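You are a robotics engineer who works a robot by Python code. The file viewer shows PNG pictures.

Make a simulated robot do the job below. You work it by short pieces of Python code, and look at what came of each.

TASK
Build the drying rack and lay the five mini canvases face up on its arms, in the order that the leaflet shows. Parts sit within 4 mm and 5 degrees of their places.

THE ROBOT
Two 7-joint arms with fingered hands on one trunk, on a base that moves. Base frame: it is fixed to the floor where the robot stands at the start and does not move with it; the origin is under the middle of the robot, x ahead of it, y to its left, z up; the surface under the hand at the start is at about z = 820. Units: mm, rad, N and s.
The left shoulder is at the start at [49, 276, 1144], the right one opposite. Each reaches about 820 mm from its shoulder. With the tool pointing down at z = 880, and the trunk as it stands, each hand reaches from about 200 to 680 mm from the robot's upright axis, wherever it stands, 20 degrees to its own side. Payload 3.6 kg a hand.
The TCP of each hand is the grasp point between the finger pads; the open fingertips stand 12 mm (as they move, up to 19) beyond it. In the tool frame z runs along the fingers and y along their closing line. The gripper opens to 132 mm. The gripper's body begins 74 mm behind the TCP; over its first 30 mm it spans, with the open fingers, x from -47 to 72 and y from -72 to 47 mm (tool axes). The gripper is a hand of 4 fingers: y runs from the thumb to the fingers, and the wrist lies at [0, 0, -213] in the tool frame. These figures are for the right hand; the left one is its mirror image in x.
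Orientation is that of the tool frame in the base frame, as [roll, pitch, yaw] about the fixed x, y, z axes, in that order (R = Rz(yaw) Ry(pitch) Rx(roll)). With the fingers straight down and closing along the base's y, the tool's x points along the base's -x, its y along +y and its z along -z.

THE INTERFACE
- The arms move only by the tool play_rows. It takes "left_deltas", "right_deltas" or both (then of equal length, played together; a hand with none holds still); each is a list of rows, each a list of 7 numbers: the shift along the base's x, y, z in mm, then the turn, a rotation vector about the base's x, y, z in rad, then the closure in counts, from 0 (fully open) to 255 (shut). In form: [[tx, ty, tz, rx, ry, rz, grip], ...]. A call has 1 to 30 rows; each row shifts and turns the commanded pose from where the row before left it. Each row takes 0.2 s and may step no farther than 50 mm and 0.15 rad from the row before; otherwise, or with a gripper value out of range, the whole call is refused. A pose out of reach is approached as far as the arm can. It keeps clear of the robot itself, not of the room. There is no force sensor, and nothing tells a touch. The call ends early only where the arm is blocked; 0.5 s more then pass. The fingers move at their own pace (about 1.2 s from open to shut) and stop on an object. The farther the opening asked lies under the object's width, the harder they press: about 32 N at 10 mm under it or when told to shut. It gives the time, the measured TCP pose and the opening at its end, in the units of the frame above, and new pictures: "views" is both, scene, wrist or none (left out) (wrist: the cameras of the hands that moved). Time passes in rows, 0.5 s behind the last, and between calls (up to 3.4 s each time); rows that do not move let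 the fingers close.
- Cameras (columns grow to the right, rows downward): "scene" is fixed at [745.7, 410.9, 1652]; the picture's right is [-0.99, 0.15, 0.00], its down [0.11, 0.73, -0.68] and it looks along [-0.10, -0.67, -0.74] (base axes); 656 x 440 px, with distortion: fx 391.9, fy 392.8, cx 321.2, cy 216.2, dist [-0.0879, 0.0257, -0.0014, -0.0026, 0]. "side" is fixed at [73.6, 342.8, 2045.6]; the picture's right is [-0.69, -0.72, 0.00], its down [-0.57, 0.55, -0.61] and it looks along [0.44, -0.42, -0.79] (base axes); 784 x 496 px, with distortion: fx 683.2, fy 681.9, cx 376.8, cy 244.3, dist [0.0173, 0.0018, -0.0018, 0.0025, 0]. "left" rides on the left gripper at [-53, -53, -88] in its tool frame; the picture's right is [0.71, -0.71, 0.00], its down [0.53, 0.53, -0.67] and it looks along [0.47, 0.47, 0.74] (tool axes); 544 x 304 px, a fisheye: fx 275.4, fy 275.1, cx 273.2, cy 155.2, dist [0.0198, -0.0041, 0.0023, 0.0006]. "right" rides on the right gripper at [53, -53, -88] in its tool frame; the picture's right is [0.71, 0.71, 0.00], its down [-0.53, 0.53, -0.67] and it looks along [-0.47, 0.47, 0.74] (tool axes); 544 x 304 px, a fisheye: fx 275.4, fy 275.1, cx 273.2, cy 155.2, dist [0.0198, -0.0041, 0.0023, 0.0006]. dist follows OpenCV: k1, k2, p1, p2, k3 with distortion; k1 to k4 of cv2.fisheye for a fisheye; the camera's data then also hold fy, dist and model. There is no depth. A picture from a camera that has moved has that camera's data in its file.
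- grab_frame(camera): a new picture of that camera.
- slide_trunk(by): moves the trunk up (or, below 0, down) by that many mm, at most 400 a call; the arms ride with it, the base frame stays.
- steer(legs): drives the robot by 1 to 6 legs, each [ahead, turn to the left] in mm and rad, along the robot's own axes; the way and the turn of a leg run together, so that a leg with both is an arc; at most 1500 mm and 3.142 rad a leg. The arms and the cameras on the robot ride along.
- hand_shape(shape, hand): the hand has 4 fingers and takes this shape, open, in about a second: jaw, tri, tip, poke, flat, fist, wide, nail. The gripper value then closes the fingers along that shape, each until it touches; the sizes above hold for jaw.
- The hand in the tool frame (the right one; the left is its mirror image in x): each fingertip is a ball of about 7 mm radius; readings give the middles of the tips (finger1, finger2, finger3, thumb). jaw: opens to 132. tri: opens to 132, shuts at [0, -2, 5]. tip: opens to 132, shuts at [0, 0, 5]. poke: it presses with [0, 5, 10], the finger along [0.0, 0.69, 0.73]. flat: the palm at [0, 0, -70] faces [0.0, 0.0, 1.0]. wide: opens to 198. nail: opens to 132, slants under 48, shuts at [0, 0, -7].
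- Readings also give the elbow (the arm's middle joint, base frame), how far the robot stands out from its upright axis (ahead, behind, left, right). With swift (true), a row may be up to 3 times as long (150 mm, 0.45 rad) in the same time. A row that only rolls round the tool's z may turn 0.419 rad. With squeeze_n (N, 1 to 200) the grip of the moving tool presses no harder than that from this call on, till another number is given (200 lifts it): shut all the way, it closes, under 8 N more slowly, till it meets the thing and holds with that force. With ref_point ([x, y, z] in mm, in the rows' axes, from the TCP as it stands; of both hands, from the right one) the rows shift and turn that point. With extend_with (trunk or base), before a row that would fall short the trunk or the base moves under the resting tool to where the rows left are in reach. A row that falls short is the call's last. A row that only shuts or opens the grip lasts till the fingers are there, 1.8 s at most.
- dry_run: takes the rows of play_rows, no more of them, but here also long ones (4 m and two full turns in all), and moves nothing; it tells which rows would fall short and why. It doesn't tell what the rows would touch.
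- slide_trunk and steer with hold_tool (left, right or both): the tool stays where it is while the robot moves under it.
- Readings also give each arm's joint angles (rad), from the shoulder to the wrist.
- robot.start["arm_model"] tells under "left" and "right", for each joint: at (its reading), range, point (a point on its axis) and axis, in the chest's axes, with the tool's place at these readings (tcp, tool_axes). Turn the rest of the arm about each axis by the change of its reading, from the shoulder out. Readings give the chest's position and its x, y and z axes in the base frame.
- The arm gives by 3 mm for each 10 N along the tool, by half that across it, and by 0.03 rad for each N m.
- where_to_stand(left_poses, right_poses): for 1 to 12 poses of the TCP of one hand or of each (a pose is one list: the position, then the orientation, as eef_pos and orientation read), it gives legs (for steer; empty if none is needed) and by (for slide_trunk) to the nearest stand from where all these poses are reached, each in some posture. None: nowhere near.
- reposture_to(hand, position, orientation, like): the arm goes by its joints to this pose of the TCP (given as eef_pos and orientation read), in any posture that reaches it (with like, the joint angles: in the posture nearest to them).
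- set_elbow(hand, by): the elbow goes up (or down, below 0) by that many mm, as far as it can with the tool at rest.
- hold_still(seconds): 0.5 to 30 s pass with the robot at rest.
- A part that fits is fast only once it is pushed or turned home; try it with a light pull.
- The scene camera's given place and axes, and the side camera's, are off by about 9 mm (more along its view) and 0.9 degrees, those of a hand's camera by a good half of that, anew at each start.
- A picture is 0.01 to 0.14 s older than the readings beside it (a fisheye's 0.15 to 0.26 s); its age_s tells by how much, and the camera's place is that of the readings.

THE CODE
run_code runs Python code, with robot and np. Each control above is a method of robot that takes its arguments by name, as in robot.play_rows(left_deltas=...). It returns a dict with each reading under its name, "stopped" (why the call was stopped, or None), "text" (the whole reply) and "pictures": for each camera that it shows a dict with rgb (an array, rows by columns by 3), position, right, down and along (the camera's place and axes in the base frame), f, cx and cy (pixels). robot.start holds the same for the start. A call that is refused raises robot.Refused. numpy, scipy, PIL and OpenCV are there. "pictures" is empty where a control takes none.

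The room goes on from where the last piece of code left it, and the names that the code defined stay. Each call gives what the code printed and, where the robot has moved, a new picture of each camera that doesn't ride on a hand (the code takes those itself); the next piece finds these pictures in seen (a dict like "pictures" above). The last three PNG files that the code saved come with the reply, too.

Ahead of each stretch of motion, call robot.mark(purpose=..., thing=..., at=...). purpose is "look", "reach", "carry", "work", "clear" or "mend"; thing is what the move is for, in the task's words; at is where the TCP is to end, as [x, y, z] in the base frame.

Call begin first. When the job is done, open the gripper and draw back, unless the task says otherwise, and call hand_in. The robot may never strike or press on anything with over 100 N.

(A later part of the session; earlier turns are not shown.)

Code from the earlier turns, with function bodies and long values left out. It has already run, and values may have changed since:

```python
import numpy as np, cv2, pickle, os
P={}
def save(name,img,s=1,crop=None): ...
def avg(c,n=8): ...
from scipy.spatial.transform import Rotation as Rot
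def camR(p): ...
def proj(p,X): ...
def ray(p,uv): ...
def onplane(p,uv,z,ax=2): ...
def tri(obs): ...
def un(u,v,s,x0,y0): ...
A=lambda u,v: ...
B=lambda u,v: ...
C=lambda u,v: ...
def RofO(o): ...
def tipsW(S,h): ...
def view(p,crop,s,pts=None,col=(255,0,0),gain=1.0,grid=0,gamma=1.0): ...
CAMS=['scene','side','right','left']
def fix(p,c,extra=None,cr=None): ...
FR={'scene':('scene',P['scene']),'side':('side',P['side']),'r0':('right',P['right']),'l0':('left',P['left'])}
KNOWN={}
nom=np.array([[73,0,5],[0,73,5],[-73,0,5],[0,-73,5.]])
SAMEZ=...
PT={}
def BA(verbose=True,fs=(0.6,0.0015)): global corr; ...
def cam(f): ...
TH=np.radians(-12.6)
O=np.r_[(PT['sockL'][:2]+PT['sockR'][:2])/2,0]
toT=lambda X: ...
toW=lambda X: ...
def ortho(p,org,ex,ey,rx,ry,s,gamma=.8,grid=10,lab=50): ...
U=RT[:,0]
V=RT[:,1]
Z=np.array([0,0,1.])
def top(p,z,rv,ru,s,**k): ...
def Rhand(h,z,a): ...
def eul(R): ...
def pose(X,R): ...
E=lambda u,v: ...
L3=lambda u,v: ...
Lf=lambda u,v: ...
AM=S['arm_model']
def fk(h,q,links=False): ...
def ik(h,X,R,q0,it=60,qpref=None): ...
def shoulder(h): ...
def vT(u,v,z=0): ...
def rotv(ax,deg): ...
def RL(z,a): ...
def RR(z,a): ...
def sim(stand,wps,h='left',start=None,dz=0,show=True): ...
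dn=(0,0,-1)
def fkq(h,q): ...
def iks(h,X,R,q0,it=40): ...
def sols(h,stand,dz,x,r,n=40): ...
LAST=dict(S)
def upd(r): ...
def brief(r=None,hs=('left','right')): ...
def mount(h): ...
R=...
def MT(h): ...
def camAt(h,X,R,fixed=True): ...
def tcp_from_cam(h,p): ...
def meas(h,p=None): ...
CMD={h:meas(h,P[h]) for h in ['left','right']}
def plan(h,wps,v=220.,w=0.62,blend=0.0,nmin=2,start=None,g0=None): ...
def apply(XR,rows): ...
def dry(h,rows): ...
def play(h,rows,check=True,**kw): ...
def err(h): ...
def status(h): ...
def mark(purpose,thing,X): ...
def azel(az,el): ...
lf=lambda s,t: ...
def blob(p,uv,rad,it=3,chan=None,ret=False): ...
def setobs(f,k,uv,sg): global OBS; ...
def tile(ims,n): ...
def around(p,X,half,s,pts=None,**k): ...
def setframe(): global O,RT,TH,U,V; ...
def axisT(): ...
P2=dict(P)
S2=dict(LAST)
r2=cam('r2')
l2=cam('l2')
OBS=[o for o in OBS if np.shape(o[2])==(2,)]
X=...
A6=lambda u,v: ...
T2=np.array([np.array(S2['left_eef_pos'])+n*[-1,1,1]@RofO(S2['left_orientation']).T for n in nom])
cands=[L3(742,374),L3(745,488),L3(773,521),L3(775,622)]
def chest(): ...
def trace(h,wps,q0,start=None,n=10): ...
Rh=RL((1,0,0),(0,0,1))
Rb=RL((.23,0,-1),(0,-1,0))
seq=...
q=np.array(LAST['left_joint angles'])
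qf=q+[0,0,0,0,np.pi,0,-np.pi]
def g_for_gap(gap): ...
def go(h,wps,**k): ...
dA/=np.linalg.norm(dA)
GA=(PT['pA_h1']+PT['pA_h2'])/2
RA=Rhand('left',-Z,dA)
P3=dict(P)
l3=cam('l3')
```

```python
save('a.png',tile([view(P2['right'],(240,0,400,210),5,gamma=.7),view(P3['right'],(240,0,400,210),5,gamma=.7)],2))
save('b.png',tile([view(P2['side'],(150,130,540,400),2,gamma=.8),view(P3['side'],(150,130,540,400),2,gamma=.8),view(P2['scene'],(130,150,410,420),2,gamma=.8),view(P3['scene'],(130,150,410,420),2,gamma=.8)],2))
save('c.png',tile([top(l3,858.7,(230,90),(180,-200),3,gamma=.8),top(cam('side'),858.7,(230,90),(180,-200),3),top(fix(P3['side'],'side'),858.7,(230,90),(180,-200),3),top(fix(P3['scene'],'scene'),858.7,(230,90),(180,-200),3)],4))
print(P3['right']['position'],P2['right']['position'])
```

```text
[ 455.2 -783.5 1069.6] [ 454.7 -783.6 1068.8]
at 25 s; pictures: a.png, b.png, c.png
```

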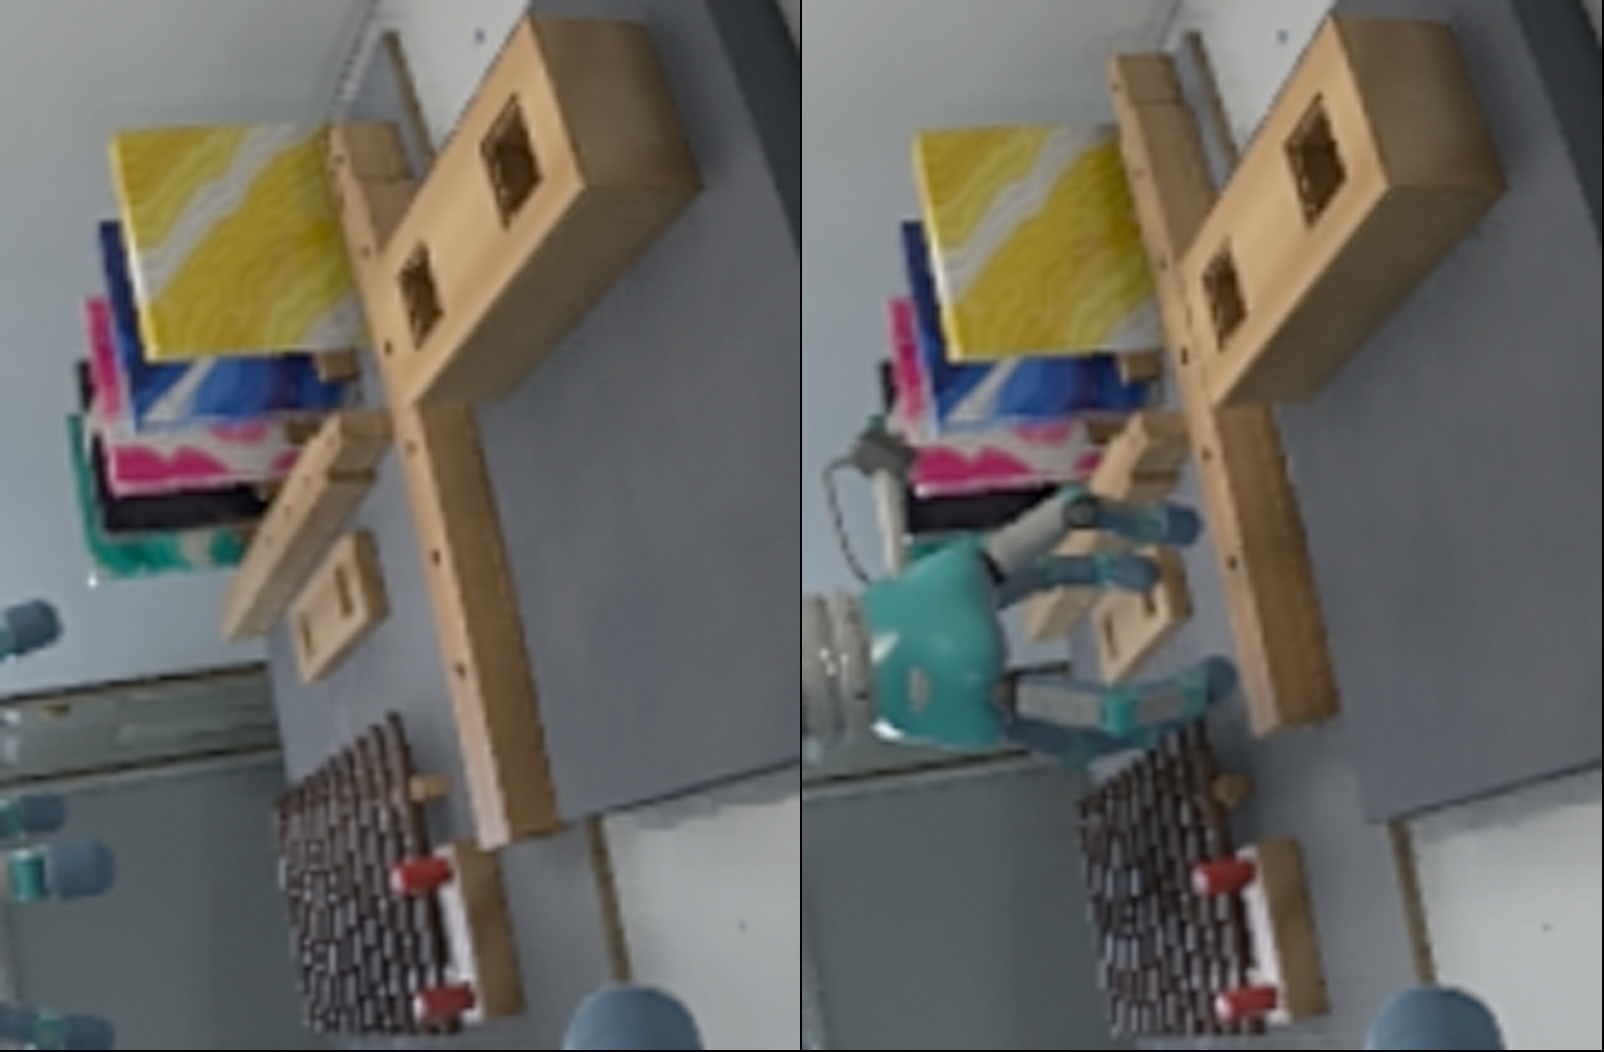

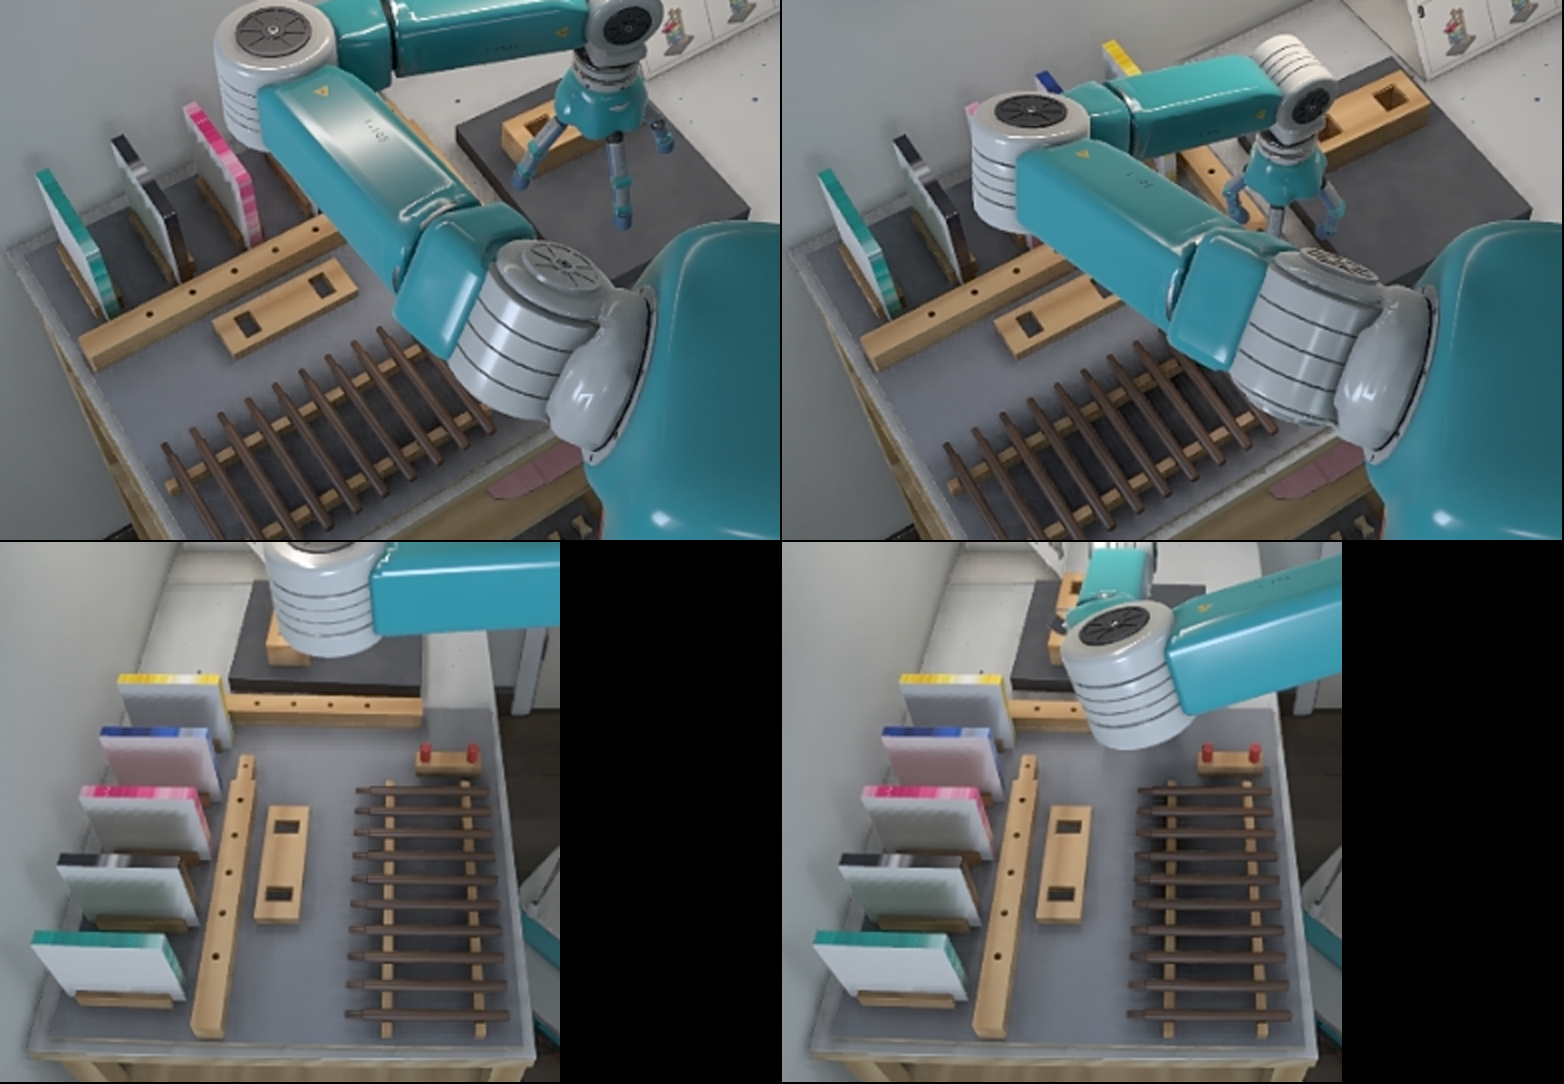

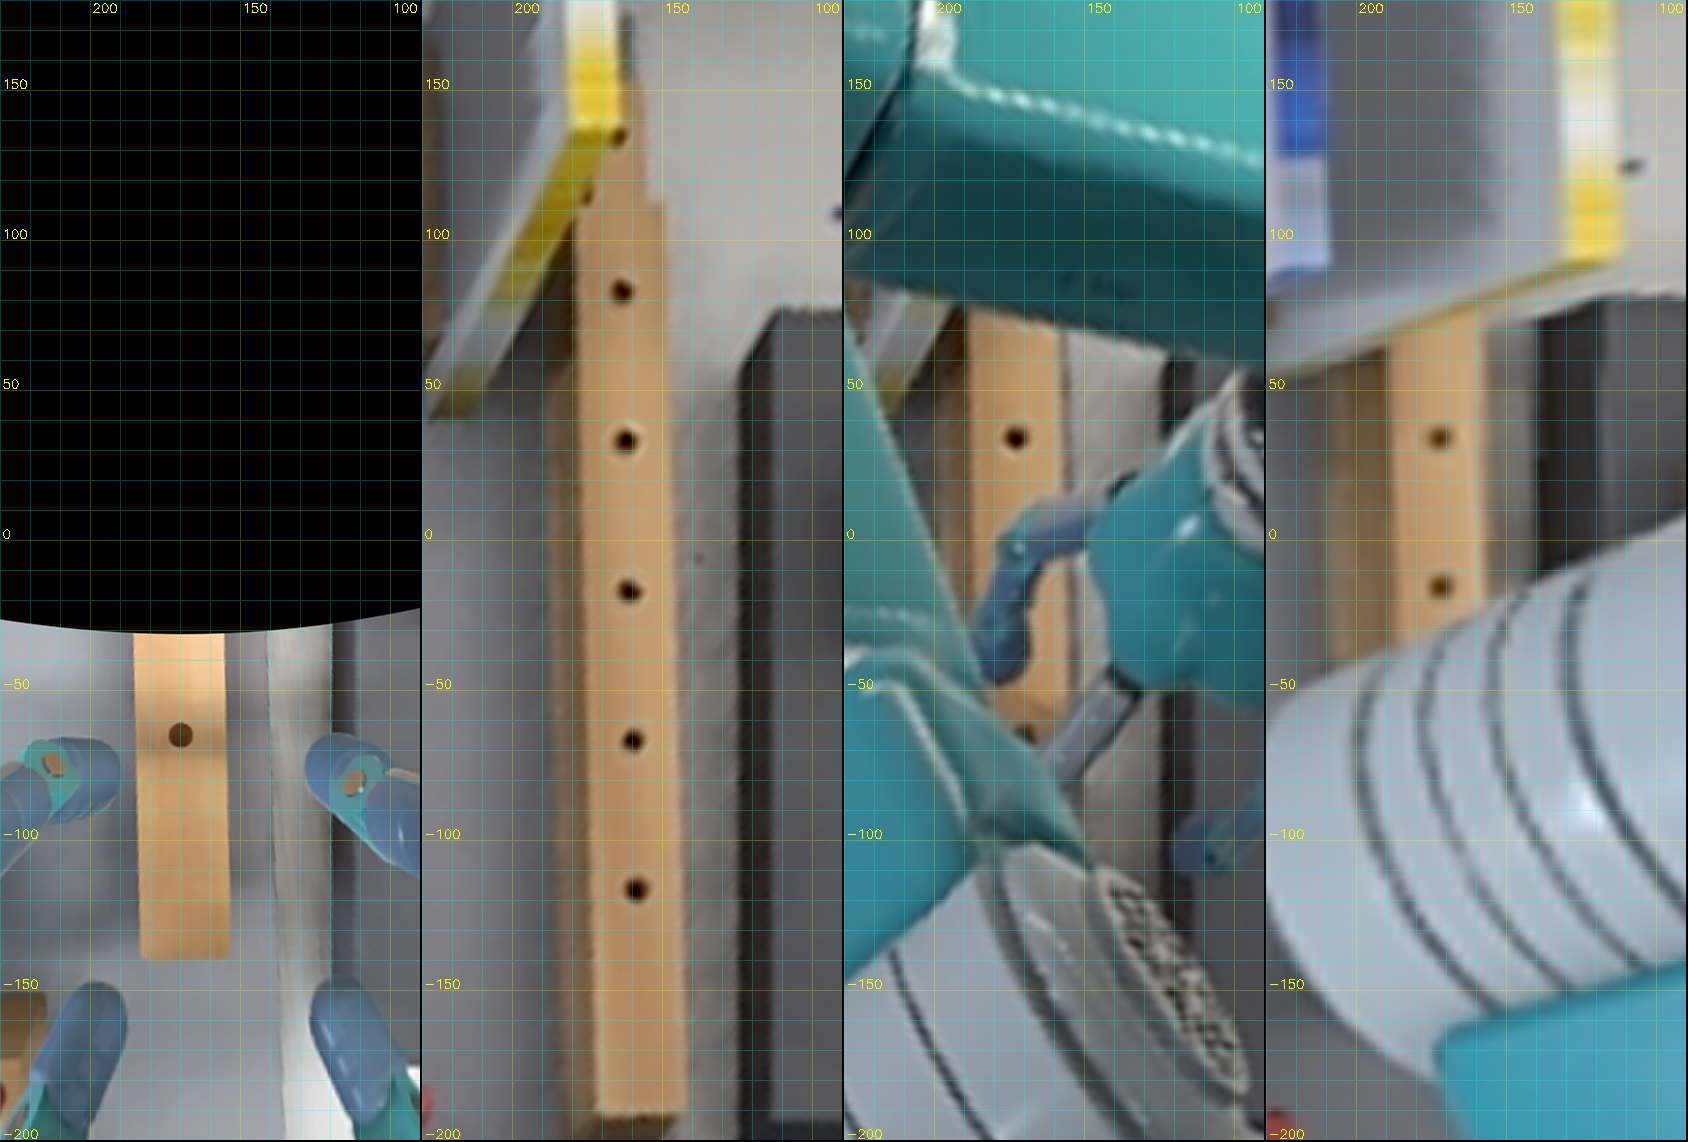

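```python
FR['r3']=('right',P3['right']); FR['side3']=('side',P3['side']); FR['scene3']=('scene',P3['scene'])
r3=cam('r3')
guess={'qA_h1':toW([-65,170,858.7]),'qA_h2':toW([-15.5,171.5,858.7]),'qA_h3':toW([34,173,858.7])}
for f,ks in {'l3':['qA_h1'],'r3':['qA_h1','qA_h2','qA_h3'],'scene3':['qA_h2','qA_h3'],'side3':['qA_h3']}.items():
    for k in ks:
        q=proj(cam(f),guess[k])[0]; b=blob(FR[f][1],q,12 if f=='l3' else 2.7); setobs(f,k,b,.2 if f!='r3' else .3); print(f,k,np.round(b-q,1))
for k in guess: PT[k]=guess[k]
SAMEZ[0]+=list(guess)
for k in ['spot0','spot7','spot8']:
    q=proj(r3,PT[k])[0]; setobs('r3',k,blob(P3['right'],q,2.5 if k!='spot0' else 5),.25)
setobs('l3','blk_nl',L3(1416,105),1.0); setobs('l3','pin1',L3(511,702),1.0)
q=proj(l3,PT['bar_h2'])[0]; print(q, proj(l3,PT['blk_nl']),L3(1416,105))
BA(); setframe(); l3=cam('l3'); print(np.degrees(TH),O)
for k in guess: print(k,toT(PT[k]))
X,R=tcp_from_cam('left',P3['left']); ft=np.array([[-42,0,5.5],[0,42,5.5],[42,0,5.5],[0,-42,5.5],[0,0,5.5]])
save('a.png',tile([view(P3['left'],(130,0,400,304),4,proj(fix(P3['left'],'left'),X+ft@R.T)),top(l3,858.7,(200,140),(-25,-150),9.5,gamma=1)],2))
print(proj(fix(P3['left'],'left'),X+ft@R.T))
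```

```text
l3 qA_h1 [ 0.3 -0.1]
r3 qA_h1 [-0.5  0.1]
r3 qA_h2 [-1.1 -0.4]
r3 qA_h3 [-0.7 -0.2]
scene3 qA_h2 [0.  0.1]
scene3 qA_h3 [ 0.  -0.2]
side3 qA_h3 [ 0.1 -0. ]
[ 7.6 34.1] [[466.5  41.5]] [471.7  34.7]
Traceback (most recent call last):
  File "code30", line 14, in <module>
    BA(); setframe(); l3=cam('l3'); print(np.degrees(TH),O)
    ~~^^
  File "code5", line 62, in BA
    s=least_squares(res,x0,loss='soft_l1',f_scale=2.0,max_nfev=30)
  File "code5", line 50, in res
    q=fix(p,c,fn.get(f),cr); e=proj(q,X[[pi[k[1]] for k in o]])-np.array([k[2] for k in o])
                                                                ~~~~~~~~^^^^^^^^^^^^^^^^^^^
ValueError: setting an array element with a sequence. The requested array has an inhomogeneous shape after 1 dimensions. The detected shape was (6,) + inhomogeneous part.
at 25 s; pictures: none, as the robot has not moved
```

```python
def setobs(f,k,uv,sg):
    global OBS
    OBS=[o for o in OBS if not(o[0]==f and o[1]==k)]
    if uv is not None: OBS.append((f,k,np.array(uv,float),sg))
OBS=[o for o in OBS if np.shape(o[2])==(2,)]
OBS=[(o[0],o[1],o[2],max(o[3],1.0)) if o[1].startswith(('blk_n','blk_f','base_')) else o for o in OBS]
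BA(); setframe(); l3=cam('l3'); print(np.degrees(TH),O)
for k in list(guess)+['blk_nl','sockL','sockR']: print(k,toT(PT[k]))
X,R=tcp_from_cam('left',P3['left']); ft=np.array([[-42,0,5.5],[0,42,5.5],[42,0,5.5],[0,-42,5.5],[0,0,5.5]])
save('a.png',tile([view(P3['left'],(130,0,400,304),4,proj(fix(P3['left'],'left'),X+ft@R.T)),top(l3,858.7,(200,140),(-25,-150),9.5,gamma=1)],2))
save('b.png',top(l3,889.6,(100,20),(40,-50),12,gamma=1))
print(proj(fix(P3['left'],'left'),X+ft@R.T))
```

```text
scene [-2.8 -1.3  0.6] [17.6  4.  10.8] sd [1.6 1.4 1.4 1.4 1.6 1.2]
side [-3.7 -6.4  1.2] [-10.5  -4.1  -1.1] sd [1.8 1.9 1.6 1.4 1.4 0.9]
right [-4.6 -0.6 -4.3] [-5.6  8.7 -1.3] sd [0.7 0.5 0.7 1.2 1.4 1.5]
left [ 1.9 -3.8 -3.7] [ 7.9  0.5 -1.6] sd [0.7 0.7 0.8 2.5 2.3 2.1]
rms 0.34611454279883774
-12.572966082064227 [ 738.2 -467.9    0. ]
qA_h1 [-66.  170.2 858.7]
qA_h2 [-15.6 171.9 858.9]
qA_h3 [ 33.6 172.8 858.8]
blk_nl [-29.1  78.3 889.4]
sockL [ -0.1  44.8 889.6]
sockR [  0.1 -44.8 889.4]
[[192.9  93.2]
 [213.5 193. ]
 [325.7 193.3]
 [344.4  93.1]
 [268.9 150.5]]
at 25 s; pictures: b.png
```

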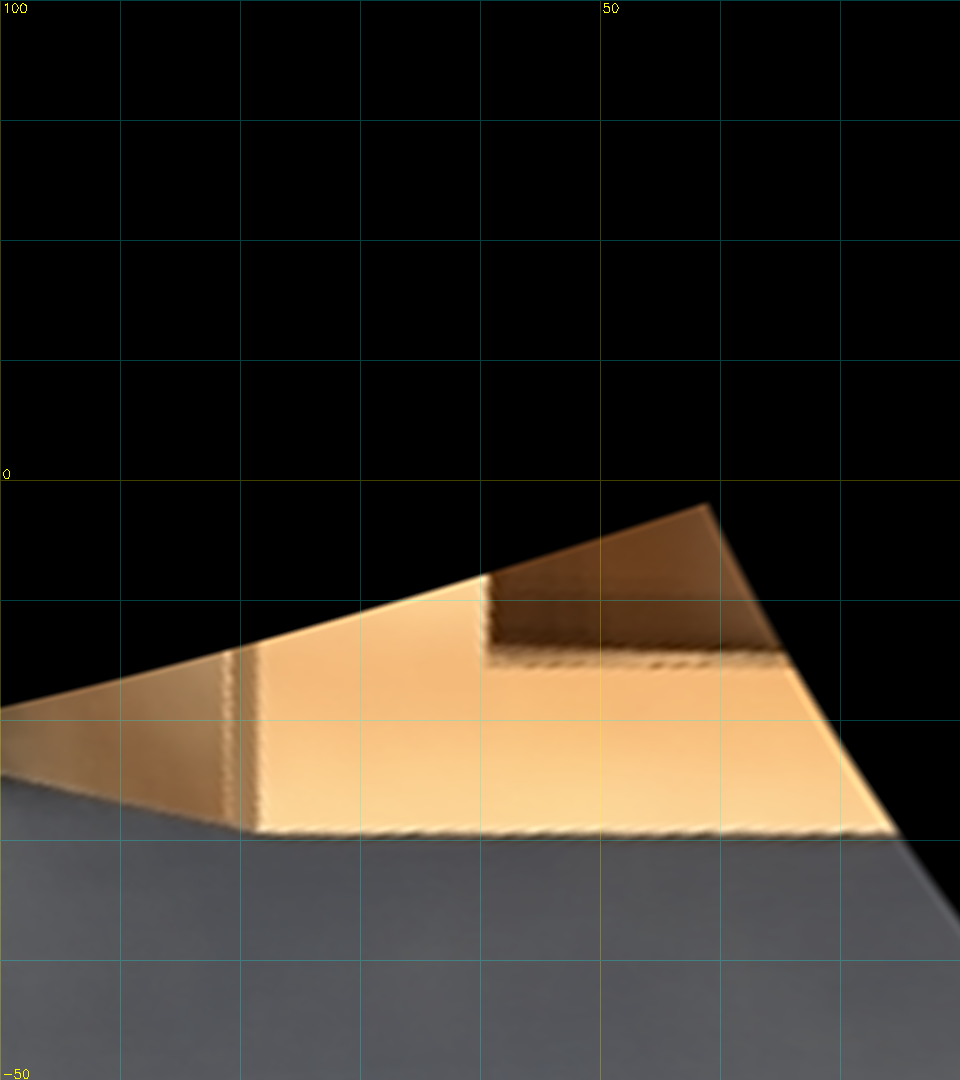

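```python
dA=PT['qA_h3']-PT['qA_h1']; dA[2]=0; dA/=np.linalg.norm(dA); print(np.degrees(np.arctan2(dA@V,dA@U)))
GA=PT['qA_h1']+dA*25; GA[2]=849.0; RA=Rhand('left',-Z,dA)
mark('reach','the first post',GA)
go('left',[(GA+Z*38,RA),(GA,RA,None,90)],v=150)
status('left')
P4={c:avg(c,6) for c in ['left','right']}; S4=dict(LAST); FR['l4']=('left',P4['left']); l4=cam('l4')
for k in ['qA_h1','qA_h2']:
    q=proj(l4,PT[k])[0]; b=blob(P4['left'],q,17); print(k,q,b,None if b is None else toT(onplane(l4,b,858.8)))
save('l.png',view(P4['left'],(0,0,544,304),3,proj(l4,[PT['qA_h1'],PT['qA_h2']]),gamma=.9))
```

```text
1.4957416882614678
t=26.6 left cmd [-41.  170.9 849. ] meas-cmd [-1.3 -1.   1.6] mrad [ 6.7 -1.8 -0.6] w 69.9 q [0.77, 1.09, -1.15, 1.52, -1.86, 1.19, 0.57] elbow [-130.3  417.1 1182. ]
qA_h1 [268.7 207. ] [269.6 204. ] [[-63.6 169.8 858.8]]
qA_h2 [266.4 117.1] [269.  116.4] [[-15.3 171.  858.8]]
at 27 s; pictures: scene, side, l.png
```

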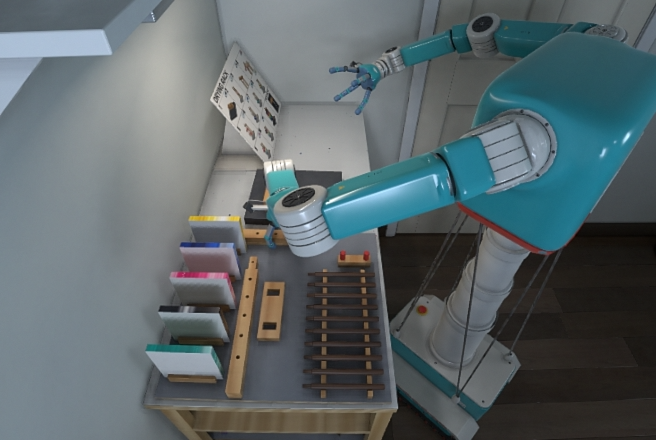

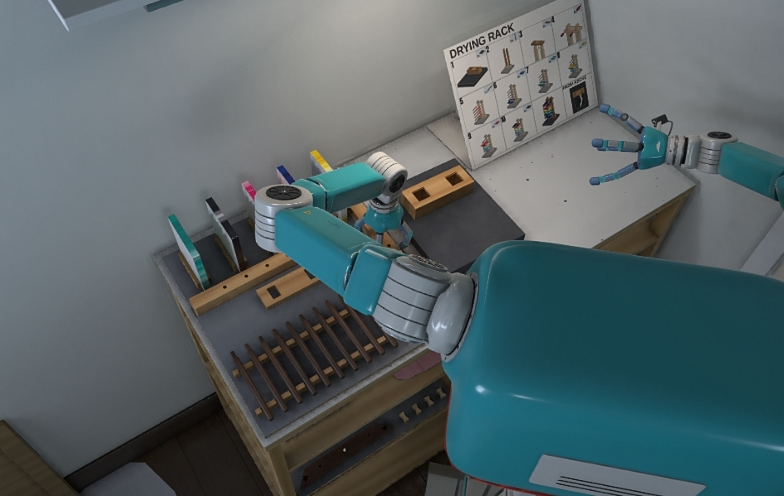

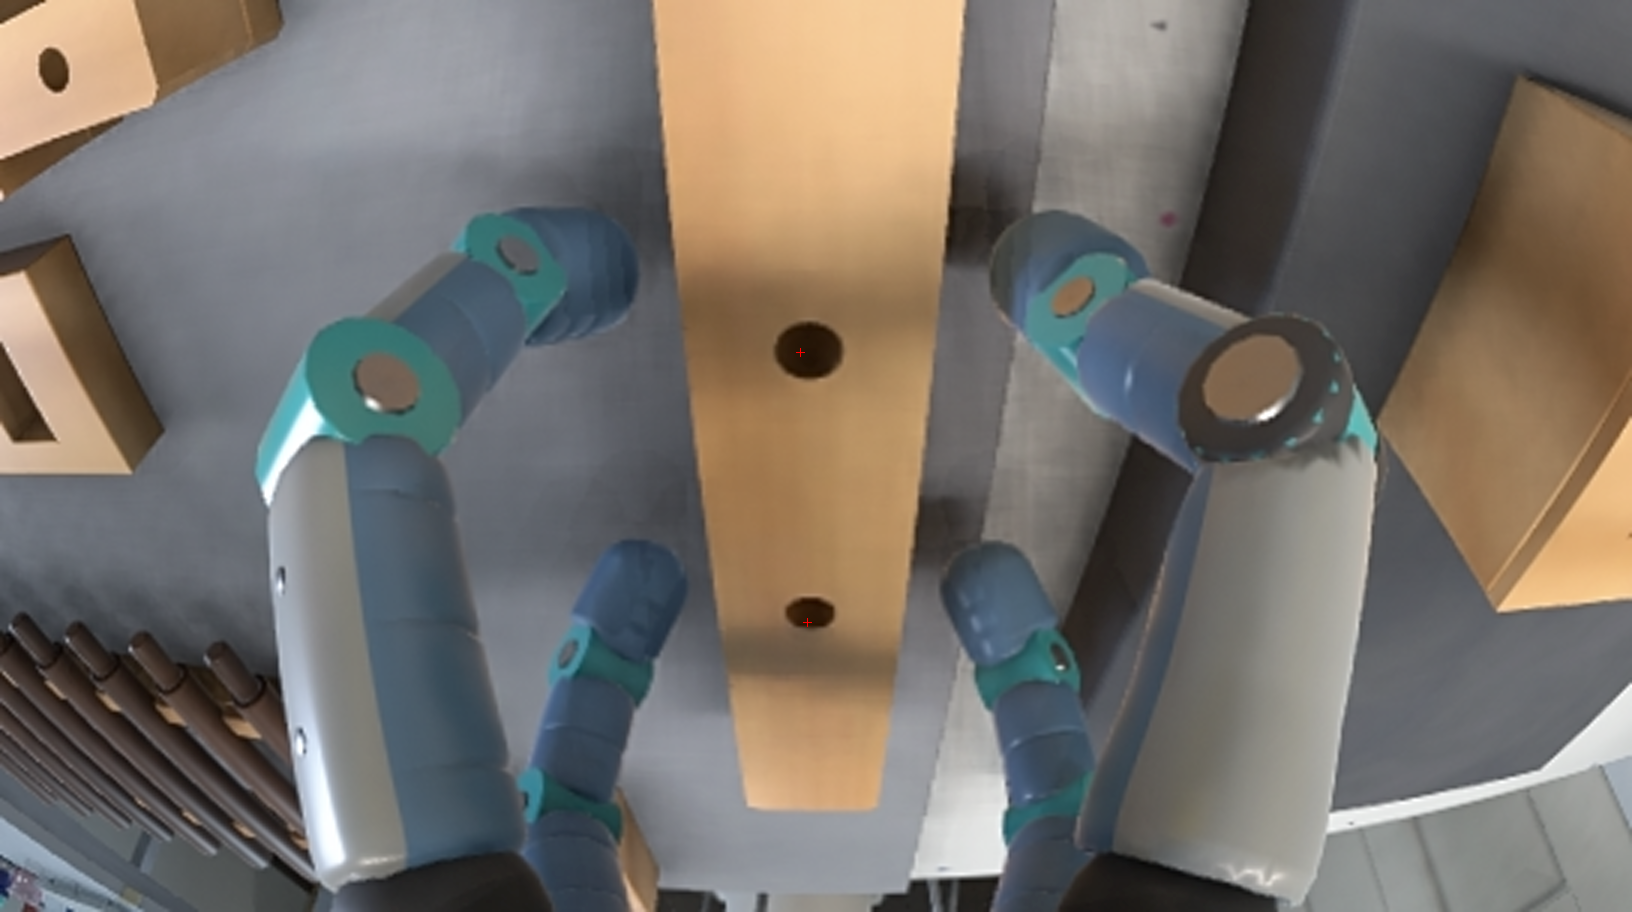

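```python
setobs('l4','qA_h1',blob(P4['left'],(269.6,204),12),.25); setobs('l4','qA_h2',blob(P4['left'],(269,116.4),17),.25); setobs('l4','pB_h6',blob(P4['left'],L3(53,69),10),.3)
def grip(h,g,n=1,**kw): return play(h,[[0,0,0,0,0,0,float(g)]]*n,check=False,**kw)
grip('left',255); status('left'); print(LAST['left_fingertips'])
Pg=avg('left',4)
mark('carry','the first post',toW([-5,-45,1010]))
go('left',[(GA+Z*35-V*6,RA)],v=90); status('left'); print(LAST['left_fingertips'])
P5={c:avg(c,6) for c in ['left','right']}
save('l.png',tile([view(Pg,(0,0,544,304),2),view(P5['left'],(0,0,544,304),2)],1)); save('r.png',view(P5['right'],(200,0,380,200),6,gamma=.7))
```

```text
t=28.3 left cmd [-41.  170.9 849. ] meas-cmd [-0.2 -0.9  1. ] mrad [ 6.4  0.6 -1.1] w 42.4 q [0.77, 1.09, -1.15, 1.52, -1.85, 1.19, 0.57] elbow [-130.3  417.1 1182. ]
[[-25.9, 0.3, 5.6], [-0.2, 26.0, 4.5], [26.3, 0.6, 5.3], [-0.1, -25.6, 3.7]]
t=29.6 left cmd [-41.  164.9 884. ] meas-cmd [-0.7  0.1  2.2] mrad [5.2 1.2 0.8] w 42.4 q [0.81, 1.13, -1.12, 1.59, -1.82, 1.25, 0.6] elbow [-128.2  421.8 1200.1]
[[-25.9, 0.3, 5.6], [-0.2, 26.0, 4.5], [26.3, 0.6, 5.3], [-0.1, -25.6, 3.7]]
at 30 s; pictures: scene, side, l.png, r.png
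```

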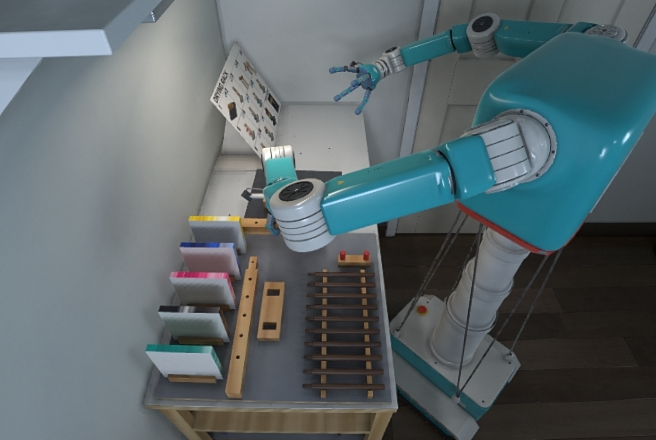

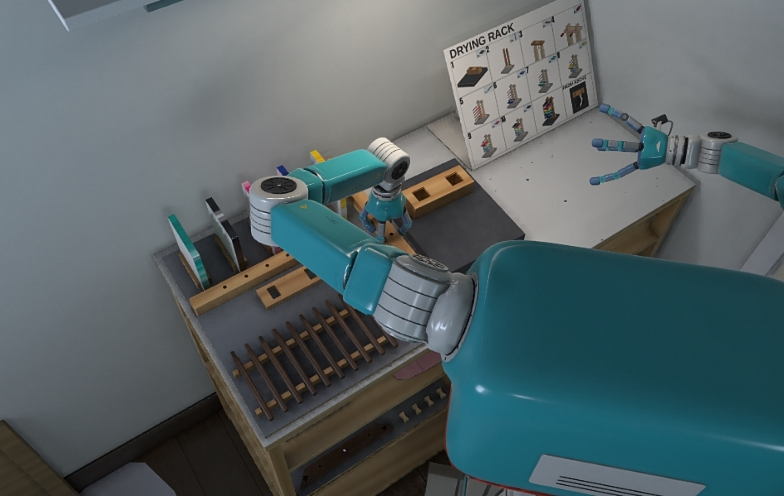

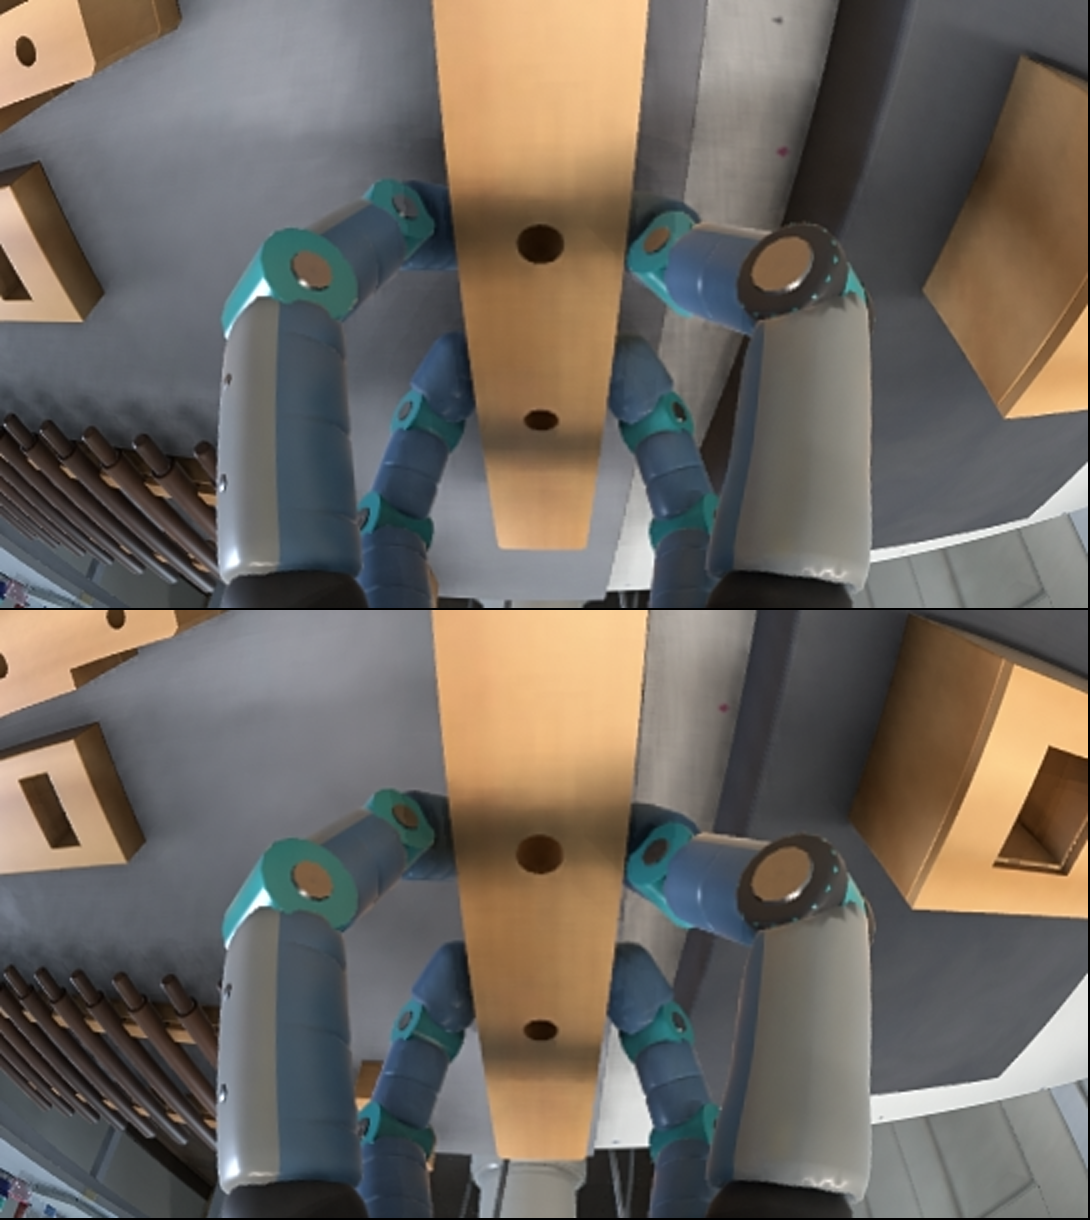

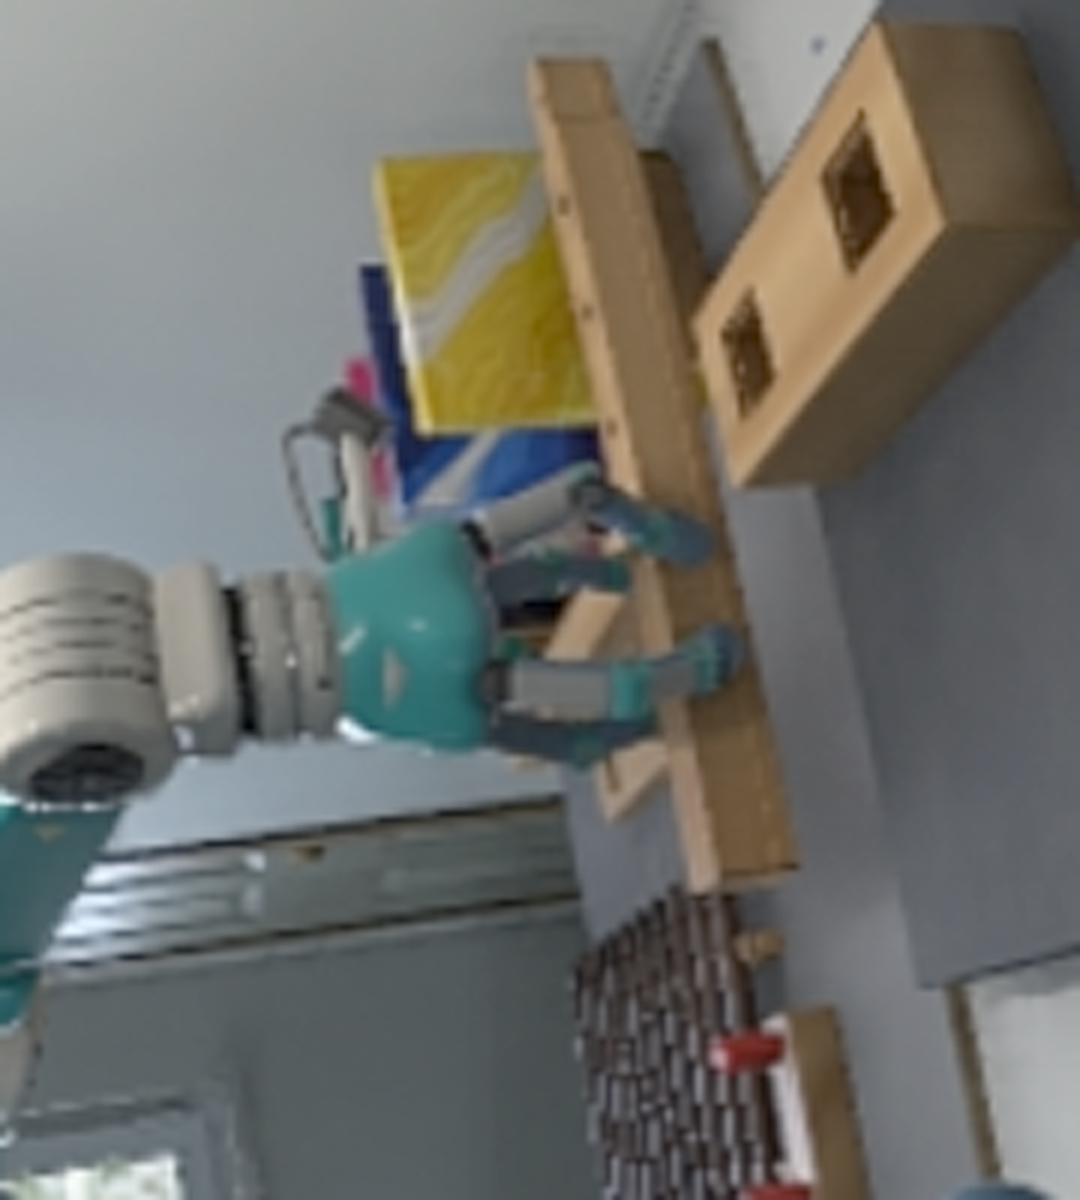

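```python
for k,uv in {'blk_nl':(912,909-610),'blk_fl':(1010,659-610)}.items(): pass
P5f=P5; FR['l5']=('left',P5['left'])
def pitchL(deg): return rotv(V,-deg)@RL(dn,(1,0,0))
Xs=toW([-5,-45,1006])
wps=[(toW([-50,135,955]),pitchL(28)),(toW([-28,20,1015]),pitchL(70)),(Xs,pitchL(90))]
rows=plan('left',wps,v=170,w=.55,blend=.4); print(len(rows),dry('left',rows))
X,R=CMD['left']
loc=(np.array([GA-dA*100+Z*(z-849)+V*s for z in (828.7,858.7) for s in(-15,15)])-GA)@RA
for i in range(0,len(rows)+1,2):
    x,r=apply(CMD['left'],rows[:i]); f=toT(x+loc@r.T); print(i,toT(x),'foot',f.mean(0),f[:,2].min().round(1))
```

```text
18 every row is in reach
0 [-41.  164.9 884. ] foot [-141.   162.3  878.7] 863.7
2 [-42.1 161.3 892.6] foot [-141.6  159.   881.4] 866.4
4 [-45.4 150.3 918.8] foot [-141.3  148.9  889.9] 875.3
6 [-47.8 133.6 948.4] foot [-135.1  133.3  899.4] 885.8
8 [-44.4 105.5 970.4] foot [-119.   105.5  903.6] 891.7
10 [-37.8  71.2 988.3] foot [-96.2  71.2 906.9] 897.2
12 [ -30.9   36.6 1005.2] foot [-70.3  36.6 913.1] 906.1
14 [ -20.4   -0.9 1011.2] foot [-38.8  -0.9 912.8] 908.9
16 [  -8.8  -34.2 1007.5] foot [ -9.4 -34.2 907.4] 906.1
18 [  -5.  -45. 1006.] foot [  0.3 -45.  906. ] 905.6
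at 30 s; pictures: scene, side
```

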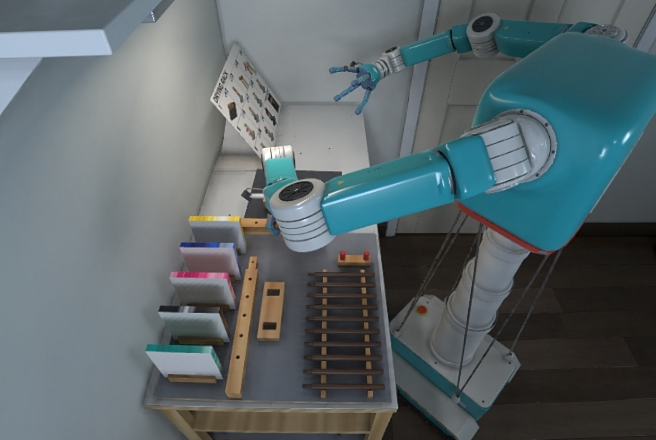

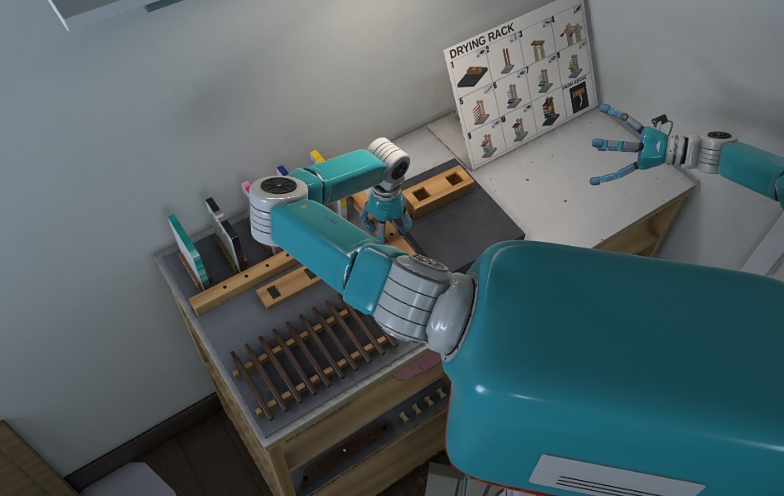

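```python
play('left',rows,check=False); status('left'); print(LAST['left_fingertips'])
def snap(n=8,cs=CAMS): return {c:avg(c,n) for c in cs}
P6=snap(); S6=dict(LAST)
save('l.png',view(P6['left'],(0,0,544,304),3,gamma=.9)); save('r.png',view(P6['right'],(130,0,400,150),6,gamma=.7)); save('a.png',tile([view(P6['scene'],(220,70,340,230),6,gamma=.8),view(P6['side'],(390,60,540,220),6,gamma=.8)],2))
```

```text
t=33.7 left cmd [  -5.  -45. 1006.] meas-cmd [ 0.9 -0.9  2.6] mrad [2.5 2.1 1.4] w 42.2 q [1.35, 0.37, -2.01, 1.22, -2.85, 1.78, 1.58] elbow [-186.   162.1 1211.4]
[[-25.9, 0.3, 5.6], [-0.1, 26.5, 4.0], [26.3, 0.6, 5.3], [-0.1, -25.6, 3.7]]
at 34 s; pictures: scene, side, l.png, r.png, a.png
```

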